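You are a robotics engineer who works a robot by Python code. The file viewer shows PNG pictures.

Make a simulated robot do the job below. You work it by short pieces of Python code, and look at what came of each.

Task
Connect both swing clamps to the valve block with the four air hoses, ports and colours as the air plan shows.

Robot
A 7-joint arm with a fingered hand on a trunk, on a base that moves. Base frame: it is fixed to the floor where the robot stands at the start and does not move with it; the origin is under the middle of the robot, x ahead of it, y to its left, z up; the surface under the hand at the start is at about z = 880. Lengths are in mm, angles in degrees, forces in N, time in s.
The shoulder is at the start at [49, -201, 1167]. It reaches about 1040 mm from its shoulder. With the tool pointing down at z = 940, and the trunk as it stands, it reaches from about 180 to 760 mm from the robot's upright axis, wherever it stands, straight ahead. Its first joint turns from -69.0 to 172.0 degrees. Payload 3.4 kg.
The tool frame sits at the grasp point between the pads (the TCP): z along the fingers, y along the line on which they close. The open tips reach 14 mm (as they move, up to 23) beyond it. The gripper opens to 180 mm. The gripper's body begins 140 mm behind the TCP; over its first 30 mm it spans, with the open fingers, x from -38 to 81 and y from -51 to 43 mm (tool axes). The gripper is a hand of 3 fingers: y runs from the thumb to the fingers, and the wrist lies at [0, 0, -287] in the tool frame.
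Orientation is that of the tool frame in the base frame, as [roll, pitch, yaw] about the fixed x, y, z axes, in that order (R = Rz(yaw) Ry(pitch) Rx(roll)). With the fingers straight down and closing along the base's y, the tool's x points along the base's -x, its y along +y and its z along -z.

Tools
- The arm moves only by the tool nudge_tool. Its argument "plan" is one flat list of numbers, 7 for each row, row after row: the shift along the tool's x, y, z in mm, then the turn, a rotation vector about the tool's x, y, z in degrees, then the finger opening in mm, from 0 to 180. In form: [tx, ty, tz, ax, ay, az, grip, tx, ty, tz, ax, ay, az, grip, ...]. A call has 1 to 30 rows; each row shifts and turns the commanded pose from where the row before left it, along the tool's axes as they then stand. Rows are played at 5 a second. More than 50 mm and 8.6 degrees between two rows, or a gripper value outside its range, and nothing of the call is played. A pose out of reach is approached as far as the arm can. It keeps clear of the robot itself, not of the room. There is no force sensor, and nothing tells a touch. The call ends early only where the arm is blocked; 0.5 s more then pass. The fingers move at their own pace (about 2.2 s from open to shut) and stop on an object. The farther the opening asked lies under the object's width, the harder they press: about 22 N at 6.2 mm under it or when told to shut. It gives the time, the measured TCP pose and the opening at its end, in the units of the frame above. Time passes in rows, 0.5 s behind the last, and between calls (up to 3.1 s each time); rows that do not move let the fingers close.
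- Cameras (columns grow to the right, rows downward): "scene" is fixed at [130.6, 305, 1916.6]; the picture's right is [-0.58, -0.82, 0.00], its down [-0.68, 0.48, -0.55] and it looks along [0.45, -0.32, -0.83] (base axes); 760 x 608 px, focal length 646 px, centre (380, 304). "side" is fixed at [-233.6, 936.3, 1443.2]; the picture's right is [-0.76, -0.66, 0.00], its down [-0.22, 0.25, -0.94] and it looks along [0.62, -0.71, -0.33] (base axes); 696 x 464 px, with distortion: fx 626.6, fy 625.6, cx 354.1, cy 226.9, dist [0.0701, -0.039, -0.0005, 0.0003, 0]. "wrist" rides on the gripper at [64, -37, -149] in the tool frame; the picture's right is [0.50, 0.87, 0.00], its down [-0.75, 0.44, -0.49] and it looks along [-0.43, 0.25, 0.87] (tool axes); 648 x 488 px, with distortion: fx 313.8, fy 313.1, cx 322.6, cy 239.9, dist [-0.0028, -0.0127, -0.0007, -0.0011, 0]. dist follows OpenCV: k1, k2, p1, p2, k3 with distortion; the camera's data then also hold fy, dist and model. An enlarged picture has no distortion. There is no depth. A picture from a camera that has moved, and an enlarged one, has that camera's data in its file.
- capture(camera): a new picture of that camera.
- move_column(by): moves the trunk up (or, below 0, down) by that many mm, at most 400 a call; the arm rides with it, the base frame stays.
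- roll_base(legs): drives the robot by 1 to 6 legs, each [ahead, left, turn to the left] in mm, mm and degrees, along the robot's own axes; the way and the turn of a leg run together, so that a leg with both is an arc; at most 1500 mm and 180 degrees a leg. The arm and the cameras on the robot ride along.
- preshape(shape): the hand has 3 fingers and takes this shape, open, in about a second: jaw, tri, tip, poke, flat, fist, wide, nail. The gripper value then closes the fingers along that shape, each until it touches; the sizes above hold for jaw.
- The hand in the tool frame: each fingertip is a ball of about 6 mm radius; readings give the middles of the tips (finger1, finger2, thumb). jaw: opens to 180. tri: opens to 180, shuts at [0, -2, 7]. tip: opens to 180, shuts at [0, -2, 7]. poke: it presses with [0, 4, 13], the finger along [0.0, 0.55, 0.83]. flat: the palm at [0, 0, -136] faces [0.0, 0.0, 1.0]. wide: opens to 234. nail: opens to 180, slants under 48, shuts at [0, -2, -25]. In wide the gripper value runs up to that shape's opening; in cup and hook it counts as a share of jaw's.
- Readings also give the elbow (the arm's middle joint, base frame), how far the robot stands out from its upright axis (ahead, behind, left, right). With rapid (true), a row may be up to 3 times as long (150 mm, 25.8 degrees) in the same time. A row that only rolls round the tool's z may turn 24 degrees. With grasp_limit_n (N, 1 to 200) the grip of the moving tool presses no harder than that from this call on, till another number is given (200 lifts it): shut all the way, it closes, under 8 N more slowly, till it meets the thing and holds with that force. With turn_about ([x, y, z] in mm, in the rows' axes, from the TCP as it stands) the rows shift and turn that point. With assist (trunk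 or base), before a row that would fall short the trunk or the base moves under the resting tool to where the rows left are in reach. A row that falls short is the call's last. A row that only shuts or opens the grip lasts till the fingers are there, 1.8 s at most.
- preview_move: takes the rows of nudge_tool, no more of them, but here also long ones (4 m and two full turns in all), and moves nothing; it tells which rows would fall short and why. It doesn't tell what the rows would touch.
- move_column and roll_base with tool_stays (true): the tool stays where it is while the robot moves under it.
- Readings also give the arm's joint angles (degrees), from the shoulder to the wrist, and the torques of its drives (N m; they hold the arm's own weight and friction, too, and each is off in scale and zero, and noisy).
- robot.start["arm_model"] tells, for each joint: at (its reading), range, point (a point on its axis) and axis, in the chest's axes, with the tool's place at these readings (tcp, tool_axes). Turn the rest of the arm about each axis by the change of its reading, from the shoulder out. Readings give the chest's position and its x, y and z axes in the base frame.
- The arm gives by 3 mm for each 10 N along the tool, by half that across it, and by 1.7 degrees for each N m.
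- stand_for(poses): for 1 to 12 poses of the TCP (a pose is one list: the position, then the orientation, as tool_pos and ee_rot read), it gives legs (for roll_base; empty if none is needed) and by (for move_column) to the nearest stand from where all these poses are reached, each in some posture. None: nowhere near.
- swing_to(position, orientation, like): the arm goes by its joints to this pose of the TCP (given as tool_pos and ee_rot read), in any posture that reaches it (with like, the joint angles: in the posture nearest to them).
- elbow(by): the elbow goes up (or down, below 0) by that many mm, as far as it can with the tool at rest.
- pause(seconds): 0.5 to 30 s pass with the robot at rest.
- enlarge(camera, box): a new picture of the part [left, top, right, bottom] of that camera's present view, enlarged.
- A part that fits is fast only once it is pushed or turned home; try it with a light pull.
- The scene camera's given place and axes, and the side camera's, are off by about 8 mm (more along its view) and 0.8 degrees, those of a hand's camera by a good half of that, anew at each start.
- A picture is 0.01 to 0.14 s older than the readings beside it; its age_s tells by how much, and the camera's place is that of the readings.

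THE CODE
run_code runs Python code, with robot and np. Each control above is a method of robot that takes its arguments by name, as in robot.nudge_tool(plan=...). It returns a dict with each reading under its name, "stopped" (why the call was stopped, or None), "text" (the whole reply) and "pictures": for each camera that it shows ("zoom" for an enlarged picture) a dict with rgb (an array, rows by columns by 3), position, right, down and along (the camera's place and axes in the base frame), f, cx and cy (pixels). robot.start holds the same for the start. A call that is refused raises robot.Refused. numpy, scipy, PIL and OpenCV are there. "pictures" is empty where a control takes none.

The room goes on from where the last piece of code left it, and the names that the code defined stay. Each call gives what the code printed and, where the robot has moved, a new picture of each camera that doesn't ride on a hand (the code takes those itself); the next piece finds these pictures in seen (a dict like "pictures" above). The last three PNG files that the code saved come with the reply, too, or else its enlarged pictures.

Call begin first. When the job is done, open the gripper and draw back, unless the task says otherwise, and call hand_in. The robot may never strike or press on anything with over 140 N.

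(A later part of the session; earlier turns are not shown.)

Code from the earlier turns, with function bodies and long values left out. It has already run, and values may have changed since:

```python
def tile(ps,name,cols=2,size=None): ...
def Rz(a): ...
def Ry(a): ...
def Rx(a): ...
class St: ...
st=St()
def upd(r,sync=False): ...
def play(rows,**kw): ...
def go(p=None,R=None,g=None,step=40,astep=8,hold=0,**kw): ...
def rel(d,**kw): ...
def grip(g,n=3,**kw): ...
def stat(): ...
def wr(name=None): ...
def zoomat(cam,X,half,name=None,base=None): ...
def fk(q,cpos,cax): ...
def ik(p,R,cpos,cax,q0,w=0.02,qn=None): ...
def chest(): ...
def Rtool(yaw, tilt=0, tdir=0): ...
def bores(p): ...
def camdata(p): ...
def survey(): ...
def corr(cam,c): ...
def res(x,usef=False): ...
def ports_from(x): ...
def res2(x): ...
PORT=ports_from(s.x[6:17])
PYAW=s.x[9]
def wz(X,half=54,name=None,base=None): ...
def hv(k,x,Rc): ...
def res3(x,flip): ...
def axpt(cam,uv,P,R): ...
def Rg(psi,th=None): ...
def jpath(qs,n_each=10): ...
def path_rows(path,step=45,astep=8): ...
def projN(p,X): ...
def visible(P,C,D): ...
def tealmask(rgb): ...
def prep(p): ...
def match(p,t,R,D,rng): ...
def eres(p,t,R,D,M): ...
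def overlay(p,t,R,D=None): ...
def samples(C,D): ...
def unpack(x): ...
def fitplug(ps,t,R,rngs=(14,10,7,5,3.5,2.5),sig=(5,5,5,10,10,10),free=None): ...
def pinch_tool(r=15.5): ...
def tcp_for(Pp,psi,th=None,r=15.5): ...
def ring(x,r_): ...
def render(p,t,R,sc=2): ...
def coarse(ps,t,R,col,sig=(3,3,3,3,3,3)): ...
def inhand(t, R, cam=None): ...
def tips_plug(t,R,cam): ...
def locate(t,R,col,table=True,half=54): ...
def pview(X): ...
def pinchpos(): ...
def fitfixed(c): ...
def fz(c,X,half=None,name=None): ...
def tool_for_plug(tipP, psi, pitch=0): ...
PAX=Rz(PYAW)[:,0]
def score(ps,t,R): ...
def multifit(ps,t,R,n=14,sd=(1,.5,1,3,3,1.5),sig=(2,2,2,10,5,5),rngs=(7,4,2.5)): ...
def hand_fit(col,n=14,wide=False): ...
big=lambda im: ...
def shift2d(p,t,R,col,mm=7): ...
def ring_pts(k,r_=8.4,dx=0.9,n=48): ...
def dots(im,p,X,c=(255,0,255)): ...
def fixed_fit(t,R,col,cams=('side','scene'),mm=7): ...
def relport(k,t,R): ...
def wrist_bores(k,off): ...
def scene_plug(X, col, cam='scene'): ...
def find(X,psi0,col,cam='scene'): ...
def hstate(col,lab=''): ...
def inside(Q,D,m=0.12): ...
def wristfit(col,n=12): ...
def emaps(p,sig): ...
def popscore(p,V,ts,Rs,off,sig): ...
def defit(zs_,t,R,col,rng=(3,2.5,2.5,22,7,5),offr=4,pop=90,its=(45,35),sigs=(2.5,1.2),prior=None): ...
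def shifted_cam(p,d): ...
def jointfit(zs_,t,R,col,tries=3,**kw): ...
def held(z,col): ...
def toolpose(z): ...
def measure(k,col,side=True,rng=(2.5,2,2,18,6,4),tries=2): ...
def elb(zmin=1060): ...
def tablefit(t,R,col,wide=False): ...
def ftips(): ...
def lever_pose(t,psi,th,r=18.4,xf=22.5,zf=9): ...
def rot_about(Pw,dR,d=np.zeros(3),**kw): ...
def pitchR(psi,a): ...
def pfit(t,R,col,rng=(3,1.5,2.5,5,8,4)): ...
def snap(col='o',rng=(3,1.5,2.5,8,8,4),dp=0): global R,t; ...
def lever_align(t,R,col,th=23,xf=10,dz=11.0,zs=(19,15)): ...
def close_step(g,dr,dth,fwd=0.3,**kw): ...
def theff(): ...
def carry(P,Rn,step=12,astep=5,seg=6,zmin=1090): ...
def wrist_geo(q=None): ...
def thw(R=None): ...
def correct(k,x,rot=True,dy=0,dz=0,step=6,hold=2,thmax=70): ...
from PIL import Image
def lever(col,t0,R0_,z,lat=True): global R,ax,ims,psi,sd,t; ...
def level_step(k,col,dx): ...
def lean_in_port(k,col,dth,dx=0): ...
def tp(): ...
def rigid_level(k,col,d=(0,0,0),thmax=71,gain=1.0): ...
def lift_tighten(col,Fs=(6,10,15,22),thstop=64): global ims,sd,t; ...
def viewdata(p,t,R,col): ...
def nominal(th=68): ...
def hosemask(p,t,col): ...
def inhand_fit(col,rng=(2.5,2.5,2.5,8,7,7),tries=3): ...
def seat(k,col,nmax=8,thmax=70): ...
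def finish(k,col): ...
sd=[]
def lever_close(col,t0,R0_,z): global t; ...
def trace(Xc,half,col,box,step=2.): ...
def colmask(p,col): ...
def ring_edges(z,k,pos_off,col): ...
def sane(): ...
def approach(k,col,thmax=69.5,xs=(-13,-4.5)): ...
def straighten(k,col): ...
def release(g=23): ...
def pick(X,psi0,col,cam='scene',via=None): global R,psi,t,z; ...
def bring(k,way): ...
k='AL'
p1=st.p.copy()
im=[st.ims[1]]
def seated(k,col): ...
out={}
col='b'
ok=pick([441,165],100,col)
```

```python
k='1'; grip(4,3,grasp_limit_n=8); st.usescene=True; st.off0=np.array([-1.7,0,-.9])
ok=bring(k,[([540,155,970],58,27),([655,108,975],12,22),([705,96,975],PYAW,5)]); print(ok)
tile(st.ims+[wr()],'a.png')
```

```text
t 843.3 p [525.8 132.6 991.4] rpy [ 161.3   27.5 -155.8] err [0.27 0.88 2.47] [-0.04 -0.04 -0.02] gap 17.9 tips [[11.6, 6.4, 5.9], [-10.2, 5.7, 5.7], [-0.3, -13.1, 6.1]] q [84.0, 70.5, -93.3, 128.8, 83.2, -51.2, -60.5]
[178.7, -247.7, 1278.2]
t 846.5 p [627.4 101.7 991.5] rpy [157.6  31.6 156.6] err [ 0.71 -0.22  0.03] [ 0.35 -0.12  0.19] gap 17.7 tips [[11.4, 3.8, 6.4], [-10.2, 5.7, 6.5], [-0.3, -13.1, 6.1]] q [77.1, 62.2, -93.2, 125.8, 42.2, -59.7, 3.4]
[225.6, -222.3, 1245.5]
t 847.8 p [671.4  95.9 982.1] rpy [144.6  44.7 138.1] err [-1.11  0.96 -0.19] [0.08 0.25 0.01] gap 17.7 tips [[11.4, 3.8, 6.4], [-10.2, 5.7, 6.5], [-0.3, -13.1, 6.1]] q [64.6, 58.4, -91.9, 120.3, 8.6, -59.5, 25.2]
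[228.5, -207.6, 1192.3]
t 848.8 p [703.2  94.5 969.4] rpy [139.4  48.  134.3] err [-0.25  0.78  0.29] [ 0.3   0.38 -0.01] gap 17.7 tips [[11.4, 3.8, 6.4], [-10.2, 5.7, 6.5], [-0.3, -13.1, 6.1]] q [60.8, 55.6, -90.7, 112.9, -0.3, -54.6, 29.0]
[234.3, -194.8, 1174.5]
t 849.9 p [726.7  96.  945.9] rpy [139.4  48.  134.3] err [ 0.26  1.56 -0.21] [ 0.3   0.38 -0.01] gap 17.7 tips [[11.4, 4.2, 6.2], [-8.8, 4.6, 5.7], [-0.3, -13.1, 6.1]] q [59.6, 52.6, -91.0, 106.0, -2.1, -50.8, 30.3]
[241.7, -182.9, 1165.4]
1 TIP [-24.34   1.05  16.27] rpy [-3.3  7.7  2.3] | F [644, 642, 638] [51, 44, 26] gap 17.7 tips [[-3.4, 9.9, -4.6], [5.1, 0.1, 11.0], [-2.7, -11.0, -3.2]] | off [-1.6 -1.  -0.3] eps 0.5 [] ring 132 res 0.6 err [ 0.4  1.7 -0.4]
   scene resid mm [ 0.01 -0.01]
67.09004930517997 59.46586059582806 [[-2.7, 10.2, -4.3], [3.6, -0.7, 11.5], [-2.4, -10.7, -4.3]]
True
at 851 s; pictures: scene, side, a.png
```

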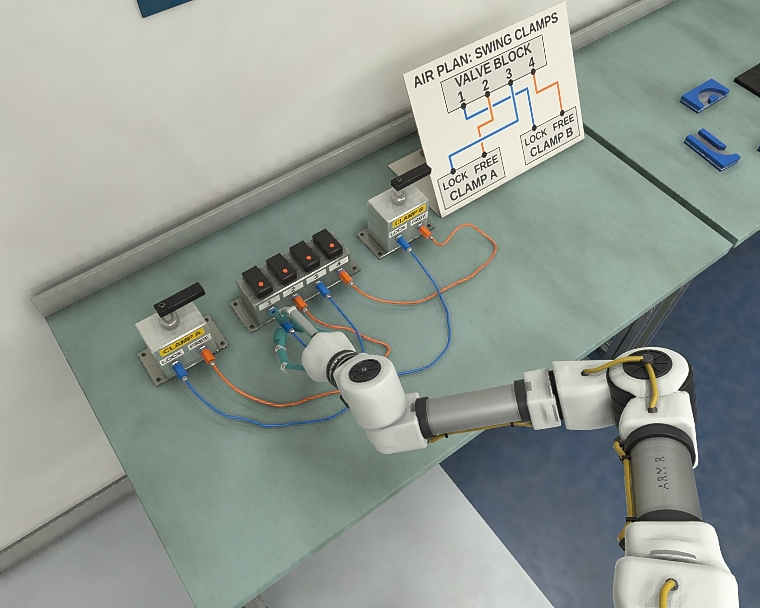

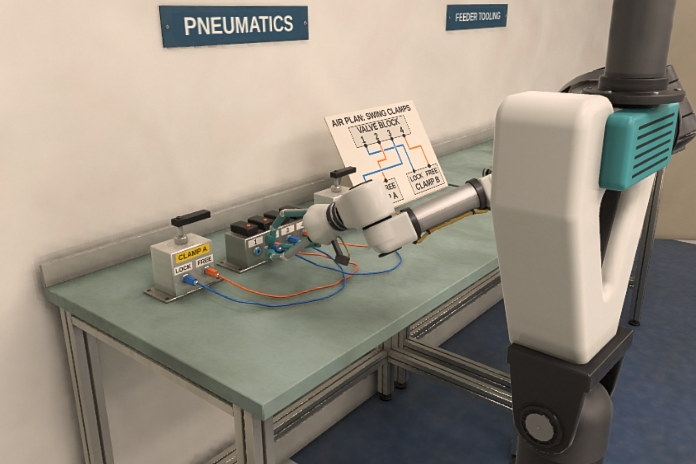

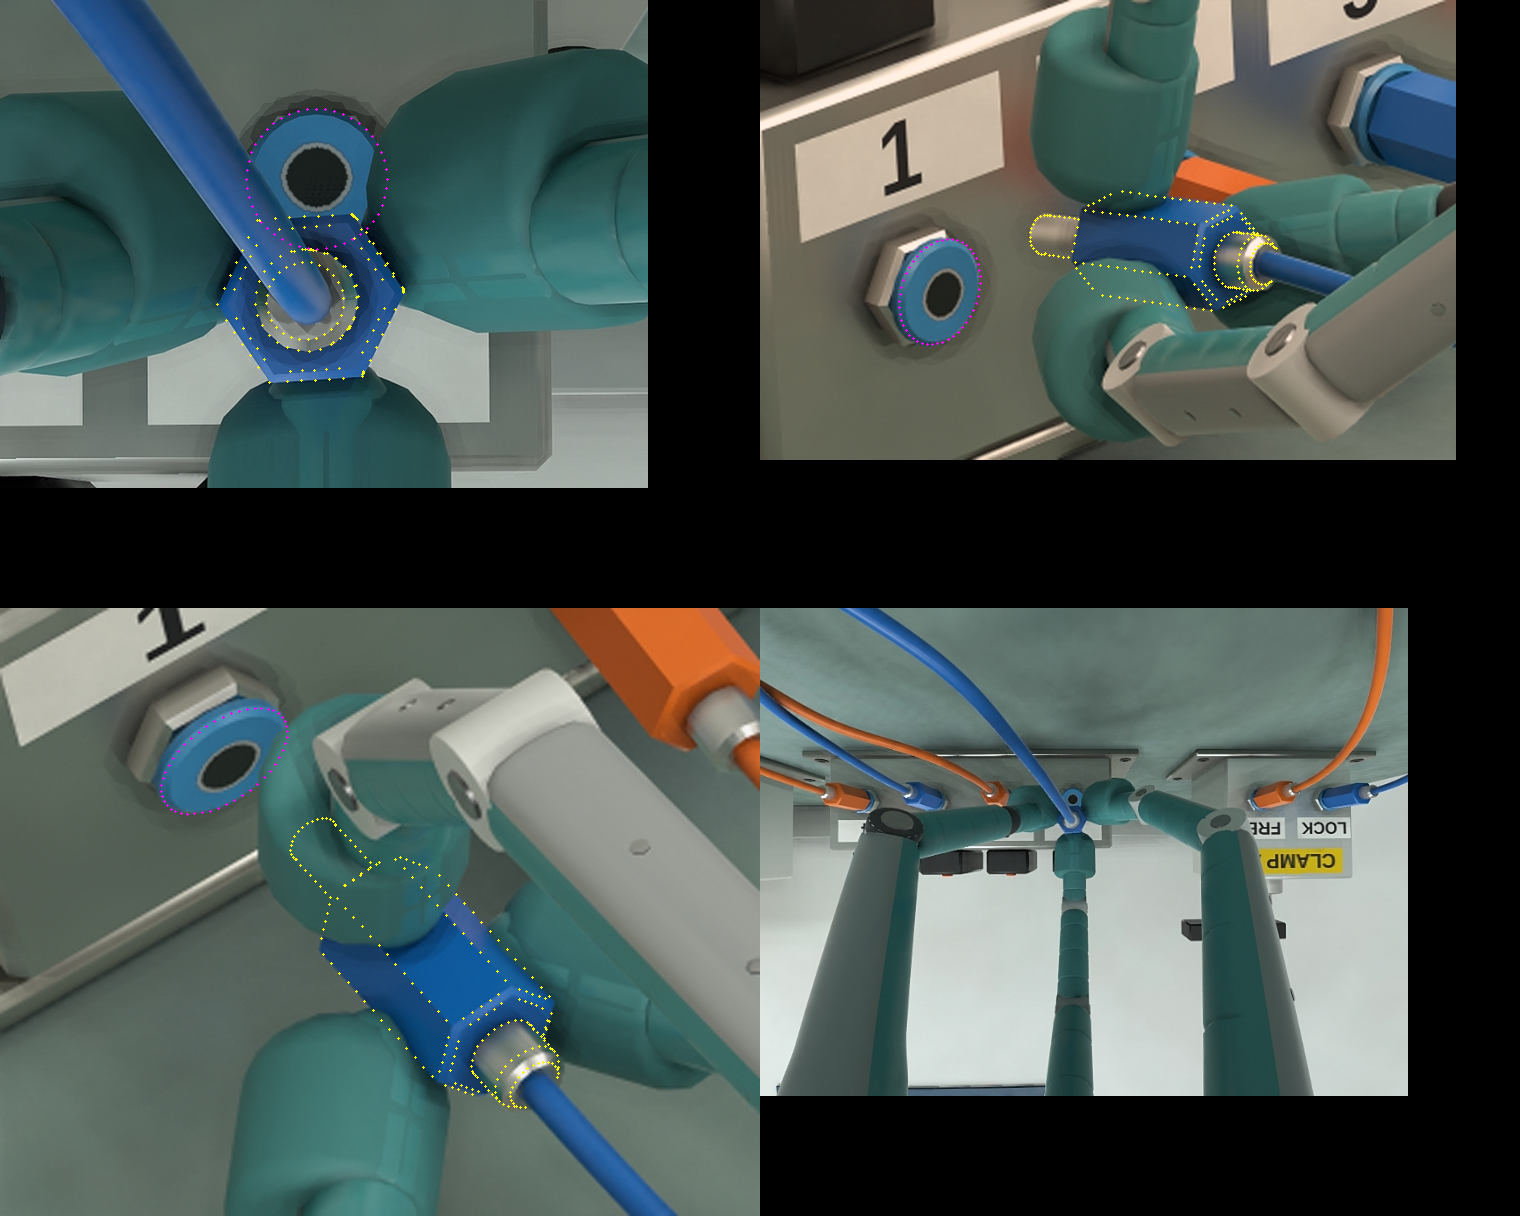

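```python
ok=approach(k,col); print(ok,tp(),theff(),thw(st.R))
if ok and st.a[1]>2.3: ok=straighten(k,col); print(ok)
tile(st.ims+[wr()],'a.png')
```

```text
1 TIP [-12.85   1.42   0.79] rpy [-1.3  0.6 -0.6] | F [633, 630] [54, 37, 31] gap 17.7 tips [[-3.4, 10.8, -3.9], [5.2, 0.1, 10.8], [-2.6, -10.9, -3.4]] | off [-1.3 -0.2 -1.3] eps 0.3 [] ring 75 res 0.5 err [1.7 1.2 0.5]
   scene resid mm [-0.04 -0.04]
1 TIP [-4.61 -0.9  -0.75] rpy [-2.1 -0.  -0.7] | F [641, 638] [42, 54, 32] gap 17.7 tips [[-3.2, 10.7, -4.0], [5.4, 0.0, 10.8], [-2.4, -11.1, -3.5]] | off [-2.2  0.1 -1.9] eps 1.0 [] ring 3 res 1.2 err [ 0.1  0.4 -0.3]
   scene resid mm [-0.48  0.49]
1 TIP [-2.48  0.58 -0.3 ] rpy [-2.6  0.5  0.1] | F [644, 634] [42, 47, 23] gap 17.9 tips [[-3.6, 10.7, -3.8], [4.9, 0.1, 10.9], [-2.9, -11.0, -3.3]] | off [-1.1  0.1 -1.1] eps 0.6 [] ring 46 res 0.7 err [0.  0.5 0.1]
   scene resid mm [ 0.01 -0.01]
1 TIP [-2.31  0.09  0.26] rpy [-2.2  0.5  0. ] | F [640, 639] [47, 50, 30] gap 17.9 tips [[-4.1, 10.8, -3.8], [4.5, 0.2, 10.9], [-3.3, -10.9, -3.3]] | off [-1.3  0.2 -1. ] eps 0.3 [] ring 66 res 0.8 err [0.7 0.7 0.3]
   scene resid mm [ 0.02 -0.02]
1 TIP [ 2.74 -0.13 -0.22] rpy [-1.9  1.2  0.6] | F [637, 635] [51, 46, 30] gap 18.0 tips [[-3.5, 10.8, -3.9], [5.0, 0.1, 10.8], [-2.8, -11.0, -3.4]] | off [-1.1  1.  -1.8] eps 0.2 [] ring 65 res 0.5 err [ 0.4  0.9 -0. ]
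   scene resid mm [-0.06 -0.03]
True [[-2.7, 10.9, -4.1], [3.3, -0.3, 11.5], [-2.3, -10.8, -4.2]] 69.00009127907747 67.8076845569617
at 855 s; pictures: scene, side, a.png
```

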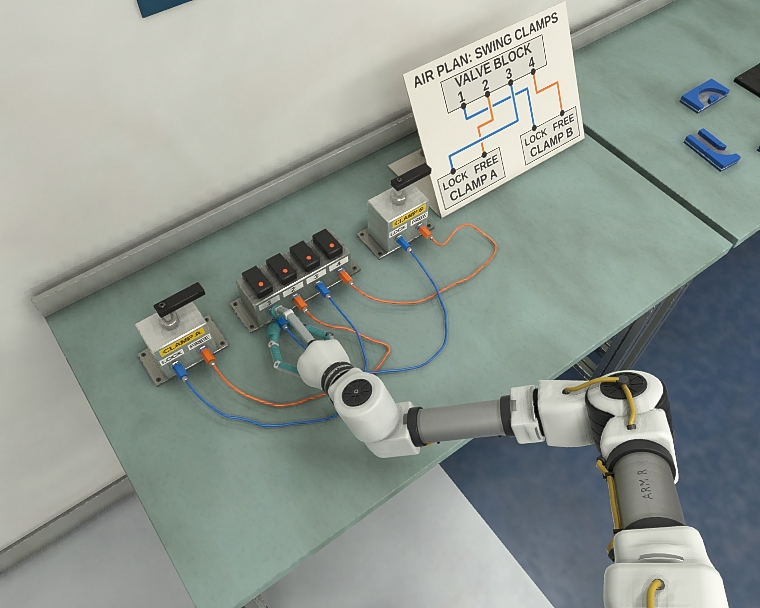

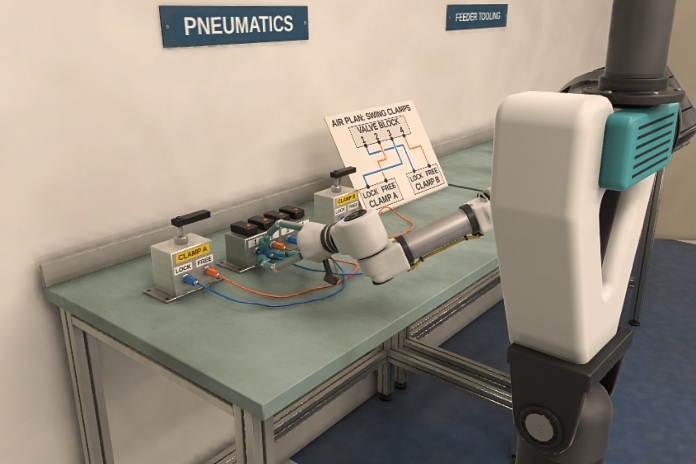

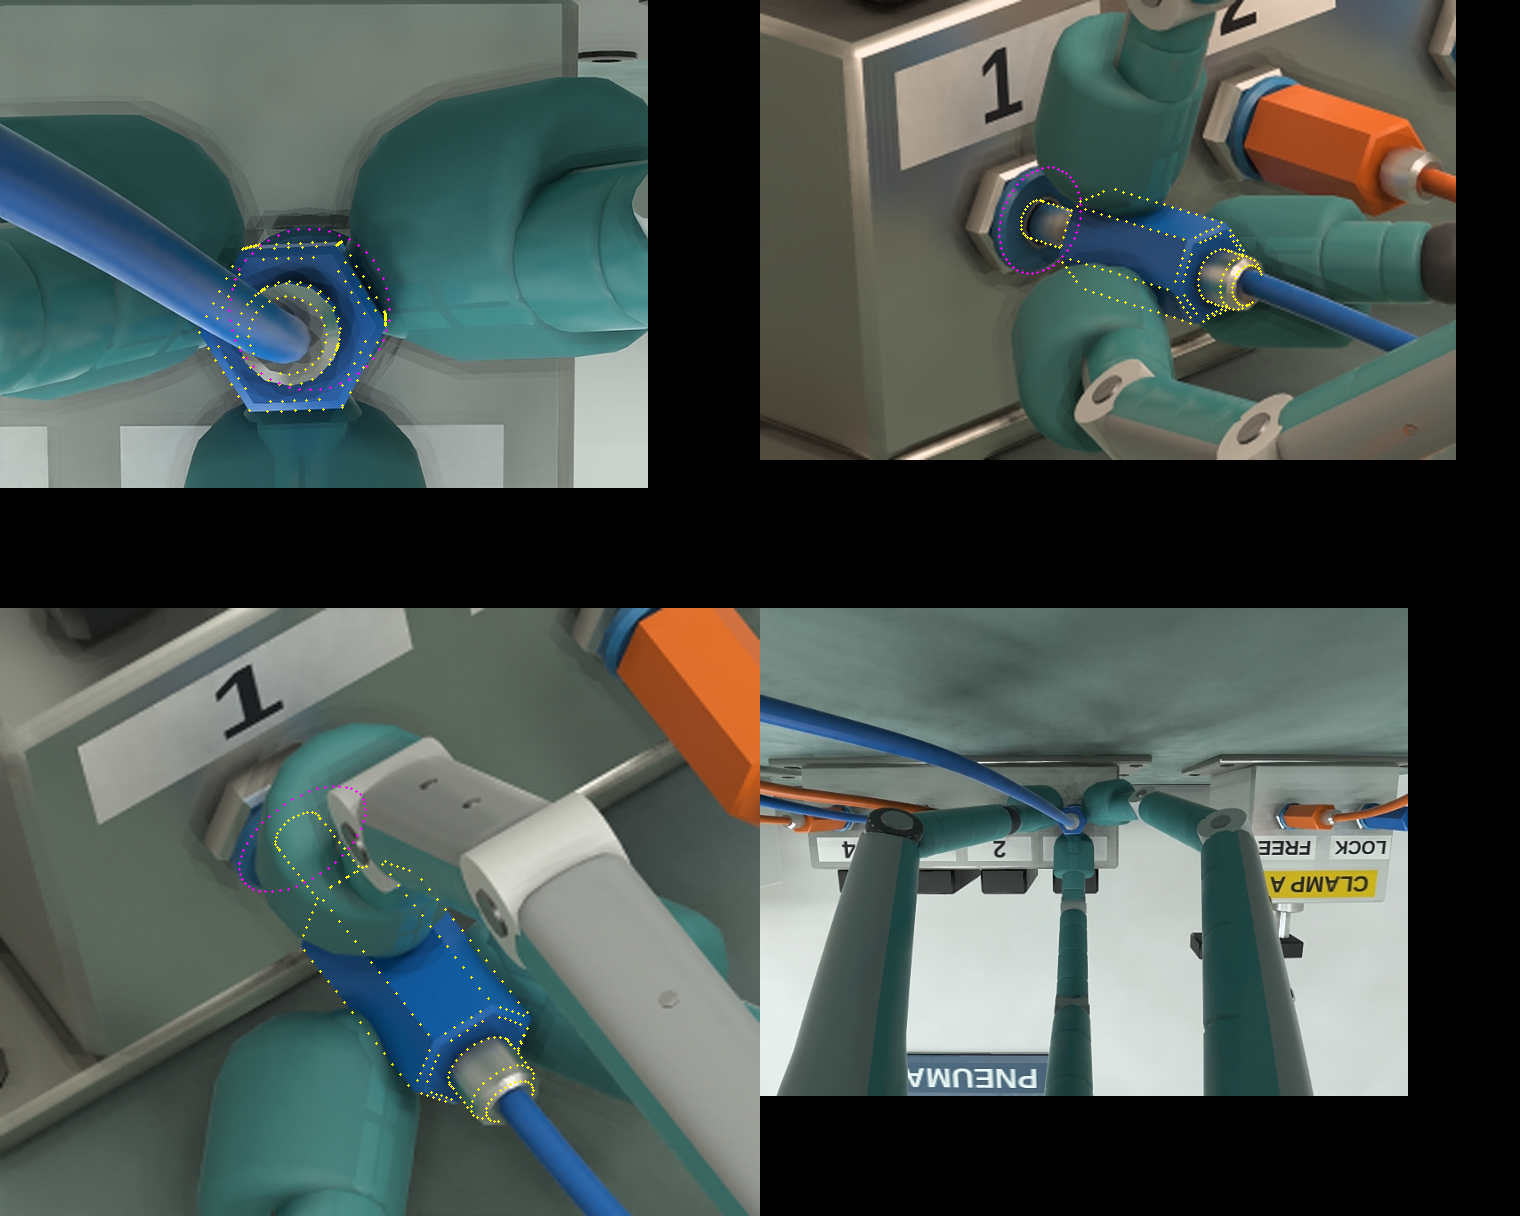

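```python
grip(4,1,grasp_limit_n=10)
e,a=level_step(k,col,2)
im=seat(k,col); print(st.e)
ok=False
if st.e[0]>13.2:
    ok=finish(k,col); print(ok); stat()
if ok:
    zs=fz('side',PORT[k],40); w=wr(); tile([w,zs],'a.png')
else: tile(im[-6:],'a.png',cols=3,size=(522,348))
```

```text
1 TIP [ 3.7  -0.08 -0.11] rpy [-0.6  2.3  1.4] | F [602, 596] [53, 34, 19] gap 17.1 tips [[-2.6, 9.3, -3.3], [3.5, -0.5, 10.6], [-3.0, -10.4, -3.1]] | off [-1.2  0.9 -1.2] eps 0.1 [] ring 65 res 0.4 err [-1.7  0.3  0.8]
   scene resid mm [-0.06  0.02]
1 TIP [ 6.79 -0.05 -0.25] rpy [-1.7  1.9 -0.5] | F [594, 593] [48, 36, 22] gap 17.6 tips [[-2.1, 9.0, -3.5], [4.0, -0.8, 10.4], [-3.4, -10.8, -3.3]] | off [-1.6 -0.6 -0.7] eps 0.0 [] ring 61 res 0.5 err [-1.3 -0.3 -0.1]
   scene resid mm [-0.07  0.  ]
1 TIP [ 7.04 -0.17  0.18] rpy [-1.9  3.4 -2.1] | F [566, 565] [31, 34, 23] gap 18.3 tips [[-2.7, 9.5, -4.3], [4.8, -1.1, 9.1], [-2.5, -9.2, -3.0]] | off [-3.7  0.3 -0.9] eps 2.0 [] ring 80 res 0.4 err [-2.1 -0.5  2.1]
   scene resid mm [-0.02 -0.04]
    [[-2.1, 9.6, -4.4], [2.9, -1.3, 9.9], [-1.5, -9.1, -3.7]] 71.2
1 TIP [ 7.99 -0.33 -0.1 ] rpy [-1.3  2.7 -1.5] | F [572, 571] [41, 32, 21] gap 18.2 tips [[-2.7, 8.9, -4.3], [4.8, -1.0, 9.1], [-2.5, -9.1, -3.1]] | off [-2.7 -0.4 -2.2] eps 1.0 [] ring 64 res 0.4 err [-2.2  0.8  2.1]
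   scene resid mm [-0.1   0.02]
    [[-2.1, 8.9, -4.5], [3.0, -1.1, 9.8], [-1.6, -9.1, -3.7]] 70.7
1 TIP [ 8.5  -0.07 -0.29] rpy [-0.8  2.4 -0.7] | F [575, 574] [37, 38, 26] gap 17.9 tips [[-2.8, 8.9, -3.8], [4.8, -1.1, 8.9], [-2.5, -9.2, -3.3]] | off [-2.1  1.6 -0.7] eps 0.3 [] ring 36 res 0.3 err [-2.7  1.   2.4]
   scene resid mm [ 0.01 -0.01]
    [[-2.2, 9.0, -4.1], [3.1, -1.2, 9.6], [-1.7, -9.2, -3.8]] 70.5
1 TIP [ 9.63 -0.37 -0.26] rpy [-0.5  1.7 -0.9] | F [568, 566] [36, 30, 12] gap 18.5 tips [[-2.1, 8.9, -2.4], [4.3, -0.8, 9.3], [-3.0, -9.1, -3.4]] | off [-1.4  0.1 -1.2] eps 0.4 [] ring 22 res 0.6 err [-4.1 -0.2  2.8]
   scene resid mm [-0.08  0.05]
    [[-1.8, 8.9, -2.6], [2.6, -0.9, 9.9], [-2.2, -9.1, -4.0]] 69.8
1 TIP [10.21 -0.42 -0.28] rpy [-0.4  1.5 -0.4] | F [578, 575] [39, 34, 15] gap 18.8 tips [[-0.4, 9.0, -2.6], [6.1, -0.8, 9.0], [-1.2, -9.1, -3.7]] | off [-1.4 -0.7 -1.1] eps 0.2 [] ring 22 res 0.7 err [-6.6  0.1  2.9]
   scene resid mm [-0.13  0.07]
    [[0.0, 9.0, -2.6], [4.5, -0.8, 9.9], [-0.5, -9.0, -3.9]] 69.5
1 TIP [14.12 -0.14 -0.35] rpy [-0.8  1.3  0.1] | F [585, 583] [41, 25, 18] gap 18.5 tips [[-0.7, 8.7, -2.7], [6.1, -0.5, 9.4], [-1.5, -9.4, -3.7]] | off [-2.2  0.  -1.8] eps -0.2 [] ring 21 res 0.4 err [-4.3  1.8  1.6]
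   scene resid mm [-0.   -0.01]
    [[-0.2, 8.7, -2.7], [4.5, -0.7, 10.3], [-0.9, -9.4, -4.1]] 69.5
[14.12 -0.14 -0.35]
1 TIP [14.15 -0.42 -0.31] rpy [-0.6  1.  -0.4] | F [588, 587] [40, 34, 19] gap 18.8 tips [[-2.2, 9.3, -4.9], [5.8, -0.0, 9.1], [-1.9, -9.1, -3.6]] | off [-2.   0.  -0.9] eps 0.3 [] ring 7 res 0.8 err [-6.3  1.8  1.7]
   scene resid mm [-0.13  0.09]
1 TIP [14.18 -0.35 -0.29] rpy [-0.4  0.8 -0.5] | F [565, 552] [42, 27, 20] gap 18.2 tips [[-2.6, 9.3, -4.3], [4.0, -0.9, 9.4], [-3.0, -9.1, -2.6]] | off [-0.7  1.1 -1.9] eps 0.5 [] ring 30 res 0.3 err [3.8 0.3 1.5]
   scene resid mm [-0.05 -0.02]
True
t 873.9 p [725.   94.4 983.8] rpy [129.1  53.3 124.9] err [0. 0. 0.] [0. 0. 0.] gap 22.8 tips [[15.7, 9.6, 7.6], [-15.2, 8.3, 7.2], [-0.1, -16.8, 6.9]] q [56.5, 53.4, -88.3, 107.5, -13.6, -53.2, 36.1]
at 874 s; pictures: scene, side, a.png
```

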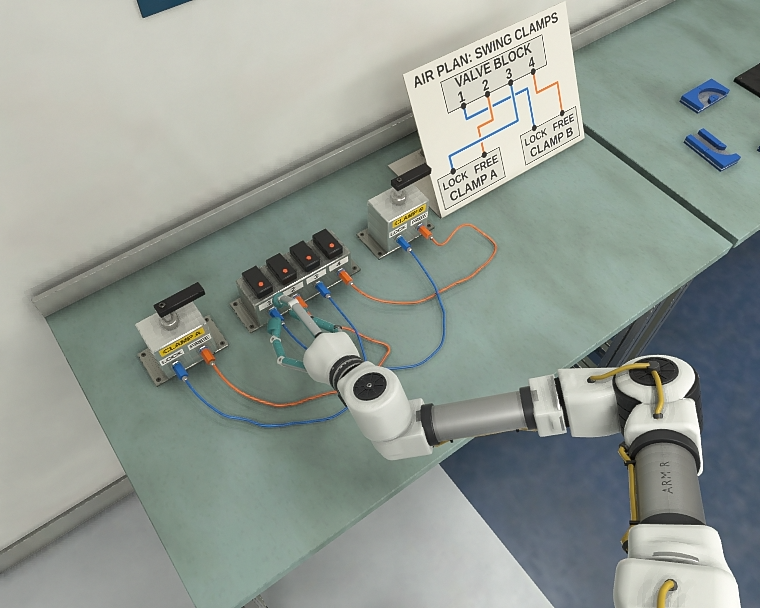

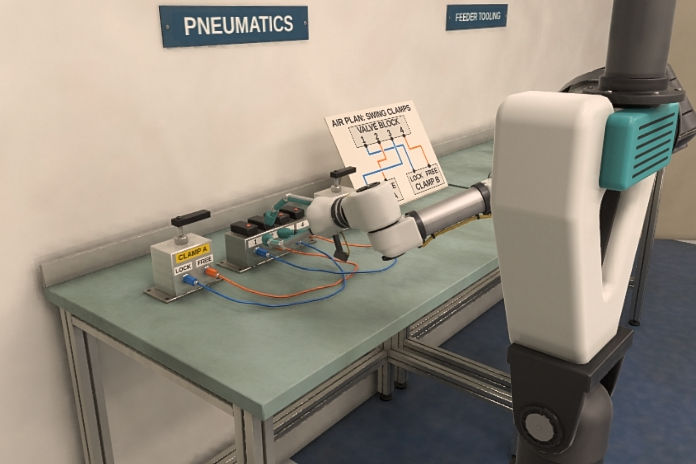

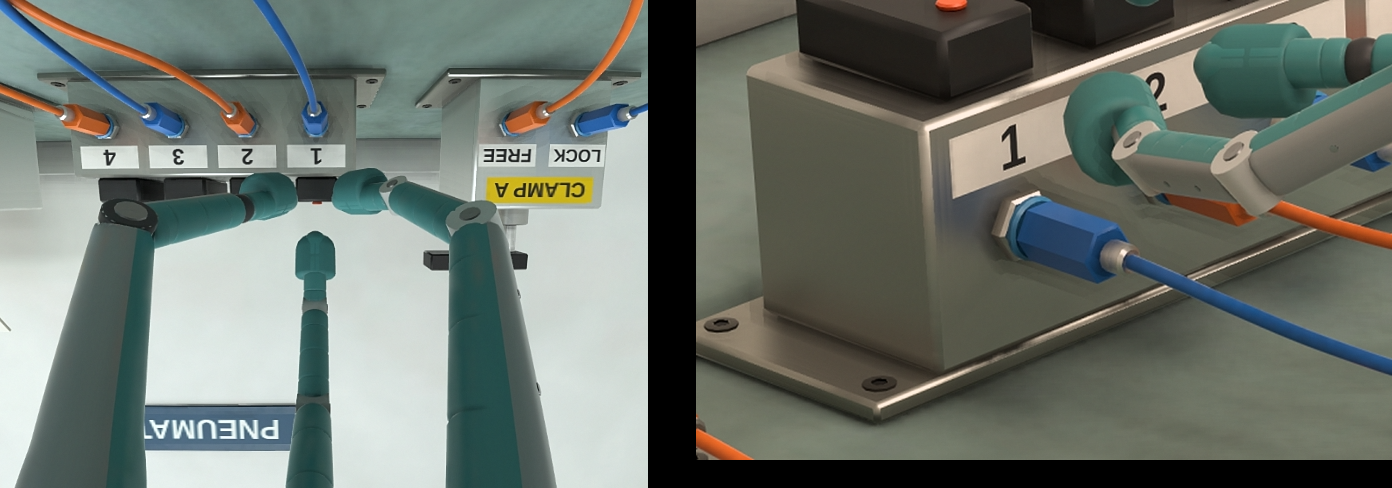

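```python
rel([-40,0,70],step=20)
go(np.array([470,-260,1130.]),Rg(10,25),g=24,step=25,astep=5,hold=1); grip(120,8); stat(); print(st.r['elbow'])
upd(robot.pause(seconds=3.0))
out={}
for k_,c_ in (('AL','b'),('AF','o'),('1','b'),('2','o'),('3','b'),('4','o'),('BL','b'),('BF','o')): out[k_]=seated(k_,c_)
tile([o[2]['rgb'][150:450,200:560] for o in out.values()],'a.png',cols=4)
sc_=fz('scene',np.array([680,20,900.]),290); sd_=fz('side',np.array([700,20,900.]),190)
pl=robot.enlarge(camera='scene',box=[390,0,600,220])['pictures']['zoom']
Image.fromarray(sc_['rgb']).resize((1520,1216),Image.LANCZOS).save('b.png'); tile([pl,sd_],'c.png')
```

```text
t 882.1 p [ 468.6 -260.9 1126.7] rpy [166.5  21.5 157.1] err [-1.4 -0.9 -3.3] [ 0.31 -0.16 -0.26] gap 119.4 tips [[56.7, 33.1, 7.6], [-56.3, 33.4, 7.1], [0.4, -66.5, 6.4]] q [82.5, 100.2, -68.5, 116.0, 94.0, -76.2, -52.9]
[-12.2, -277.6, 1316.8]
AL b tip [13.65 -0.02 -0.28] rpy [0.  1.6 0.4] 76 53
AF o tip [13.85  0.04 -0.14] rpy [ 0.7 -0.   0.1] 61 63
1 b tip [13.85 -0.03 -0.25] rpy [-1.   0.2  0.3] 82 76
2 o tip [14.13 -0.2  -0.34] rpy [-0.7  0.2  0. ] 78 63
3 b tip [14.11 -0.25 -0.42] rpy [-1.5  0.4  0.3] 78 63
4 o tip [13.83 -0.18 -0.36] rpy [0.5 0.7 0.5] 80 85
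BL b tip [13.9  -0.21 -0.14] rpy [ 0.8 -0.7 -0.1] 81 61
BF o tip [13.63 -0.16 -0.4 ] rpy [-1.   0.7  0.4] 71 77
at 885 s; pictures: scene, side, a.png, b.png, c.png
```

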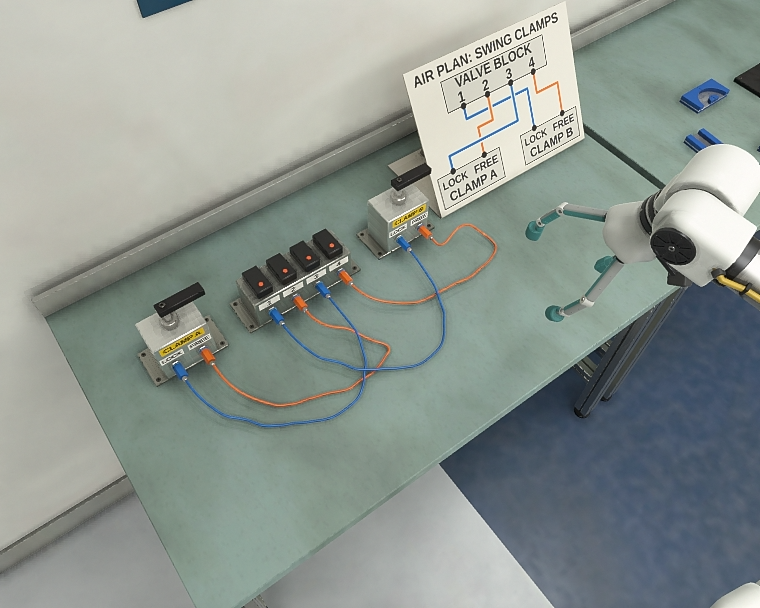

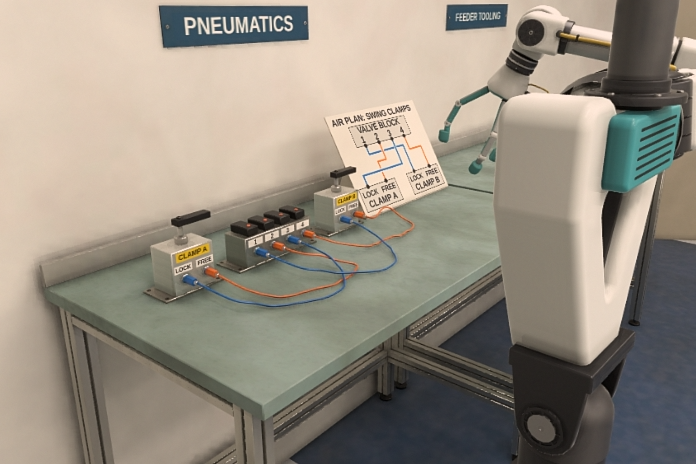

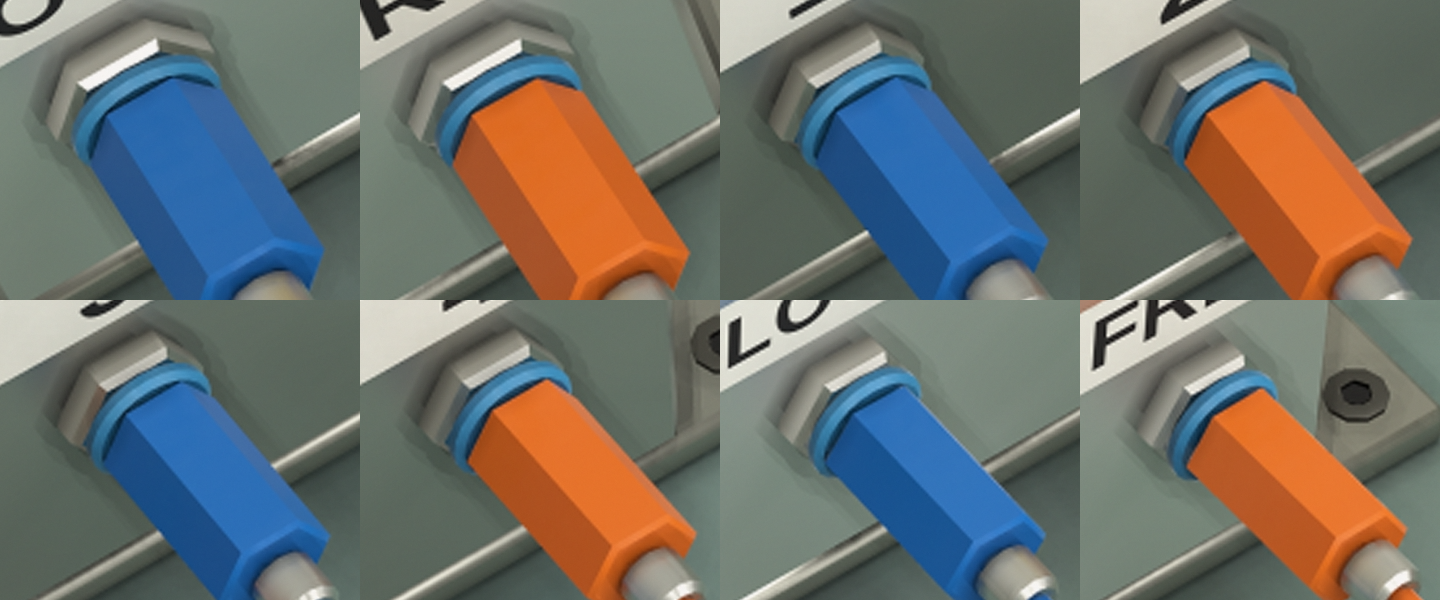

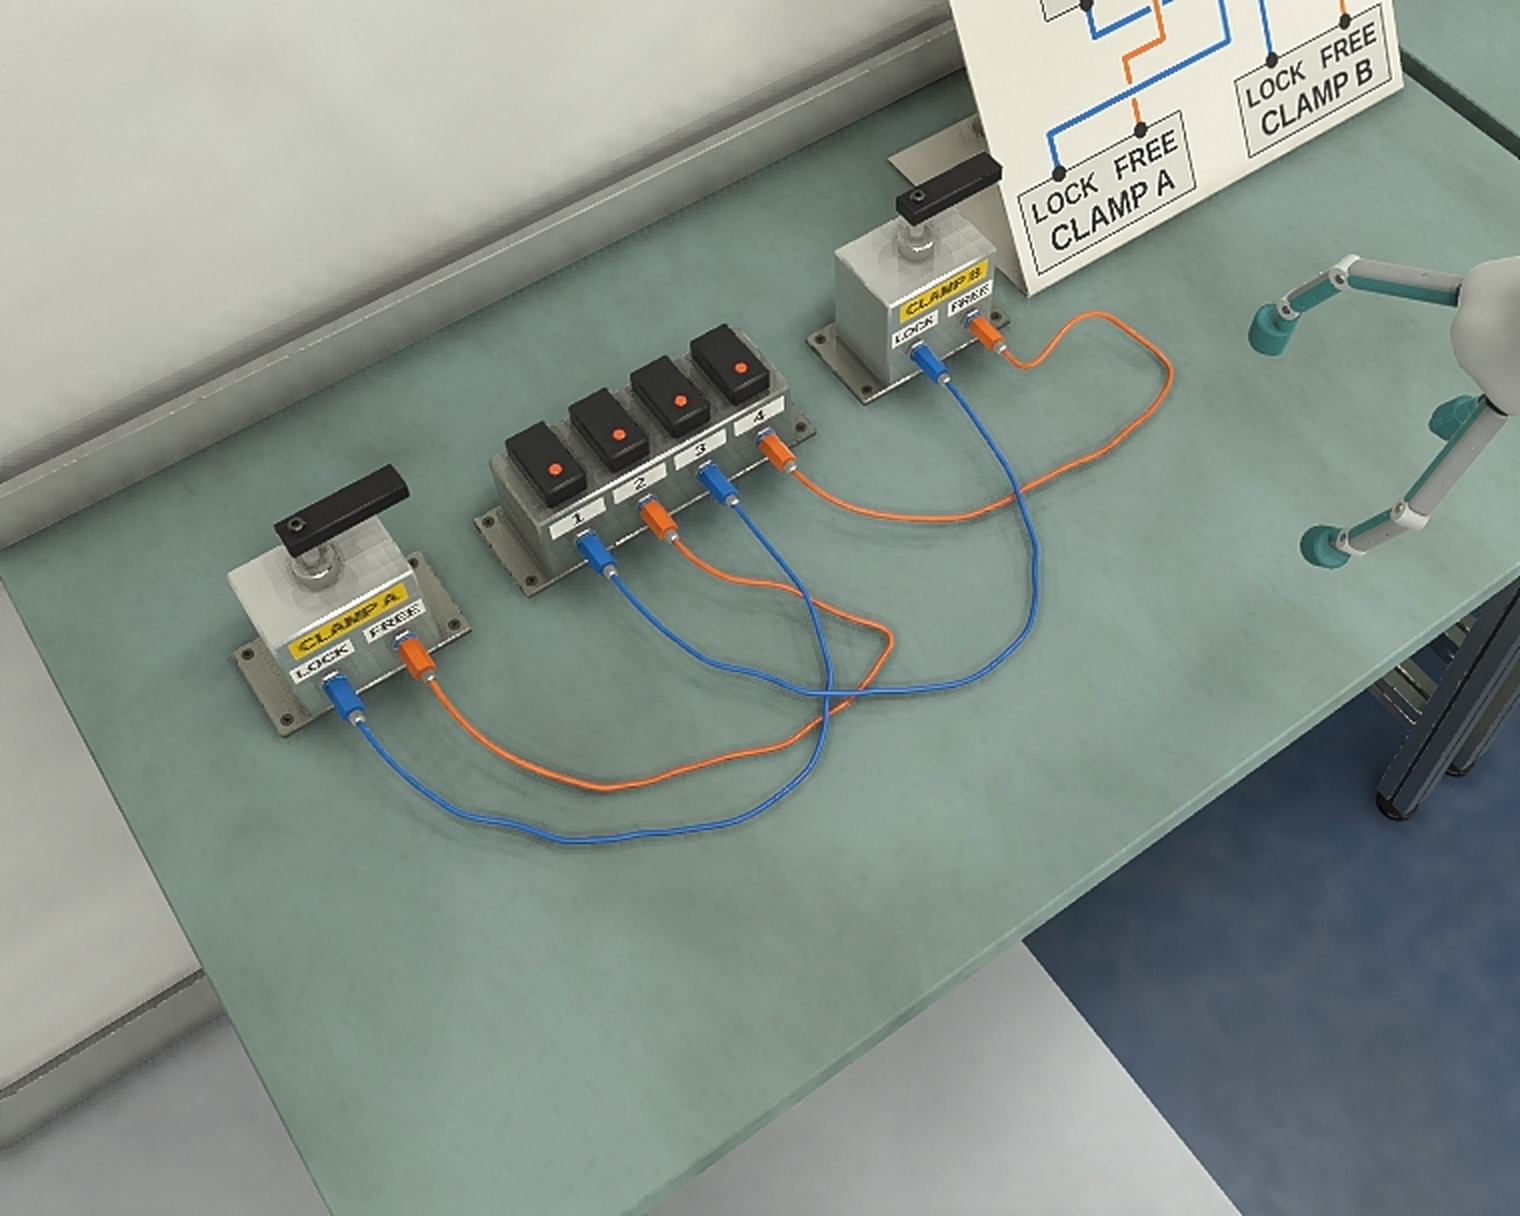

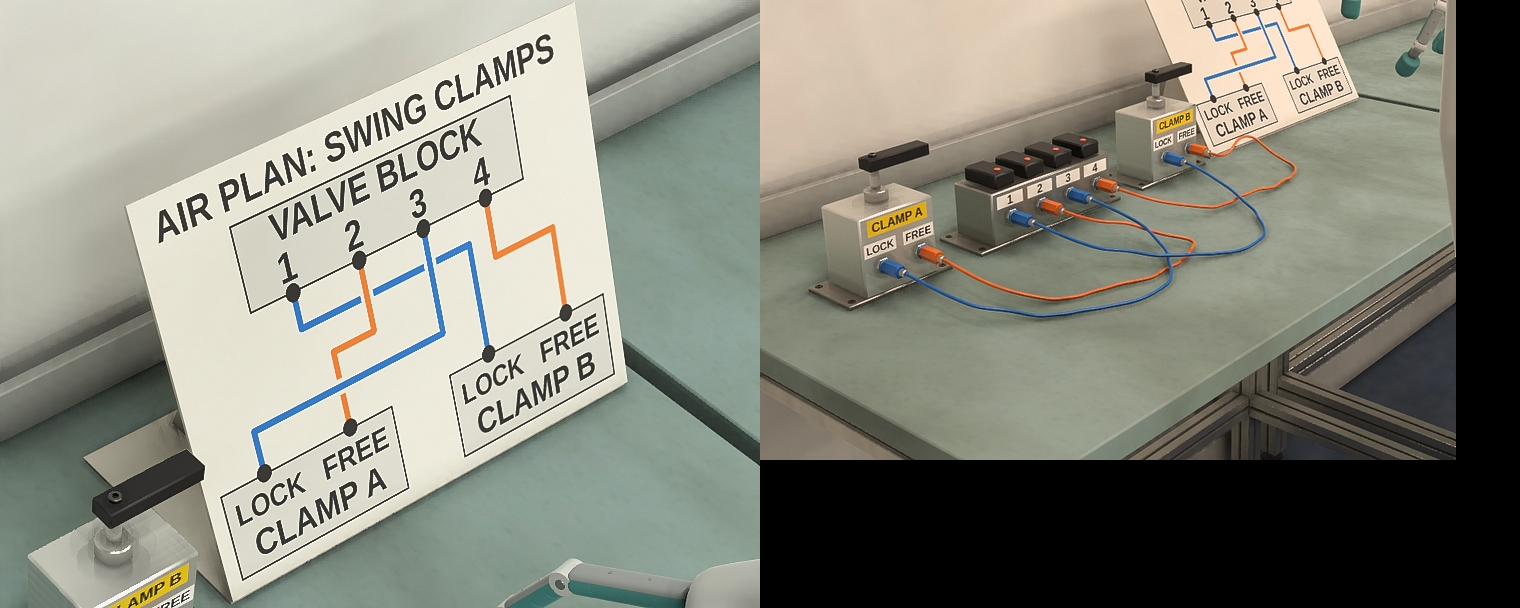

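Request:
hand_in()

```text
Handed in.
```

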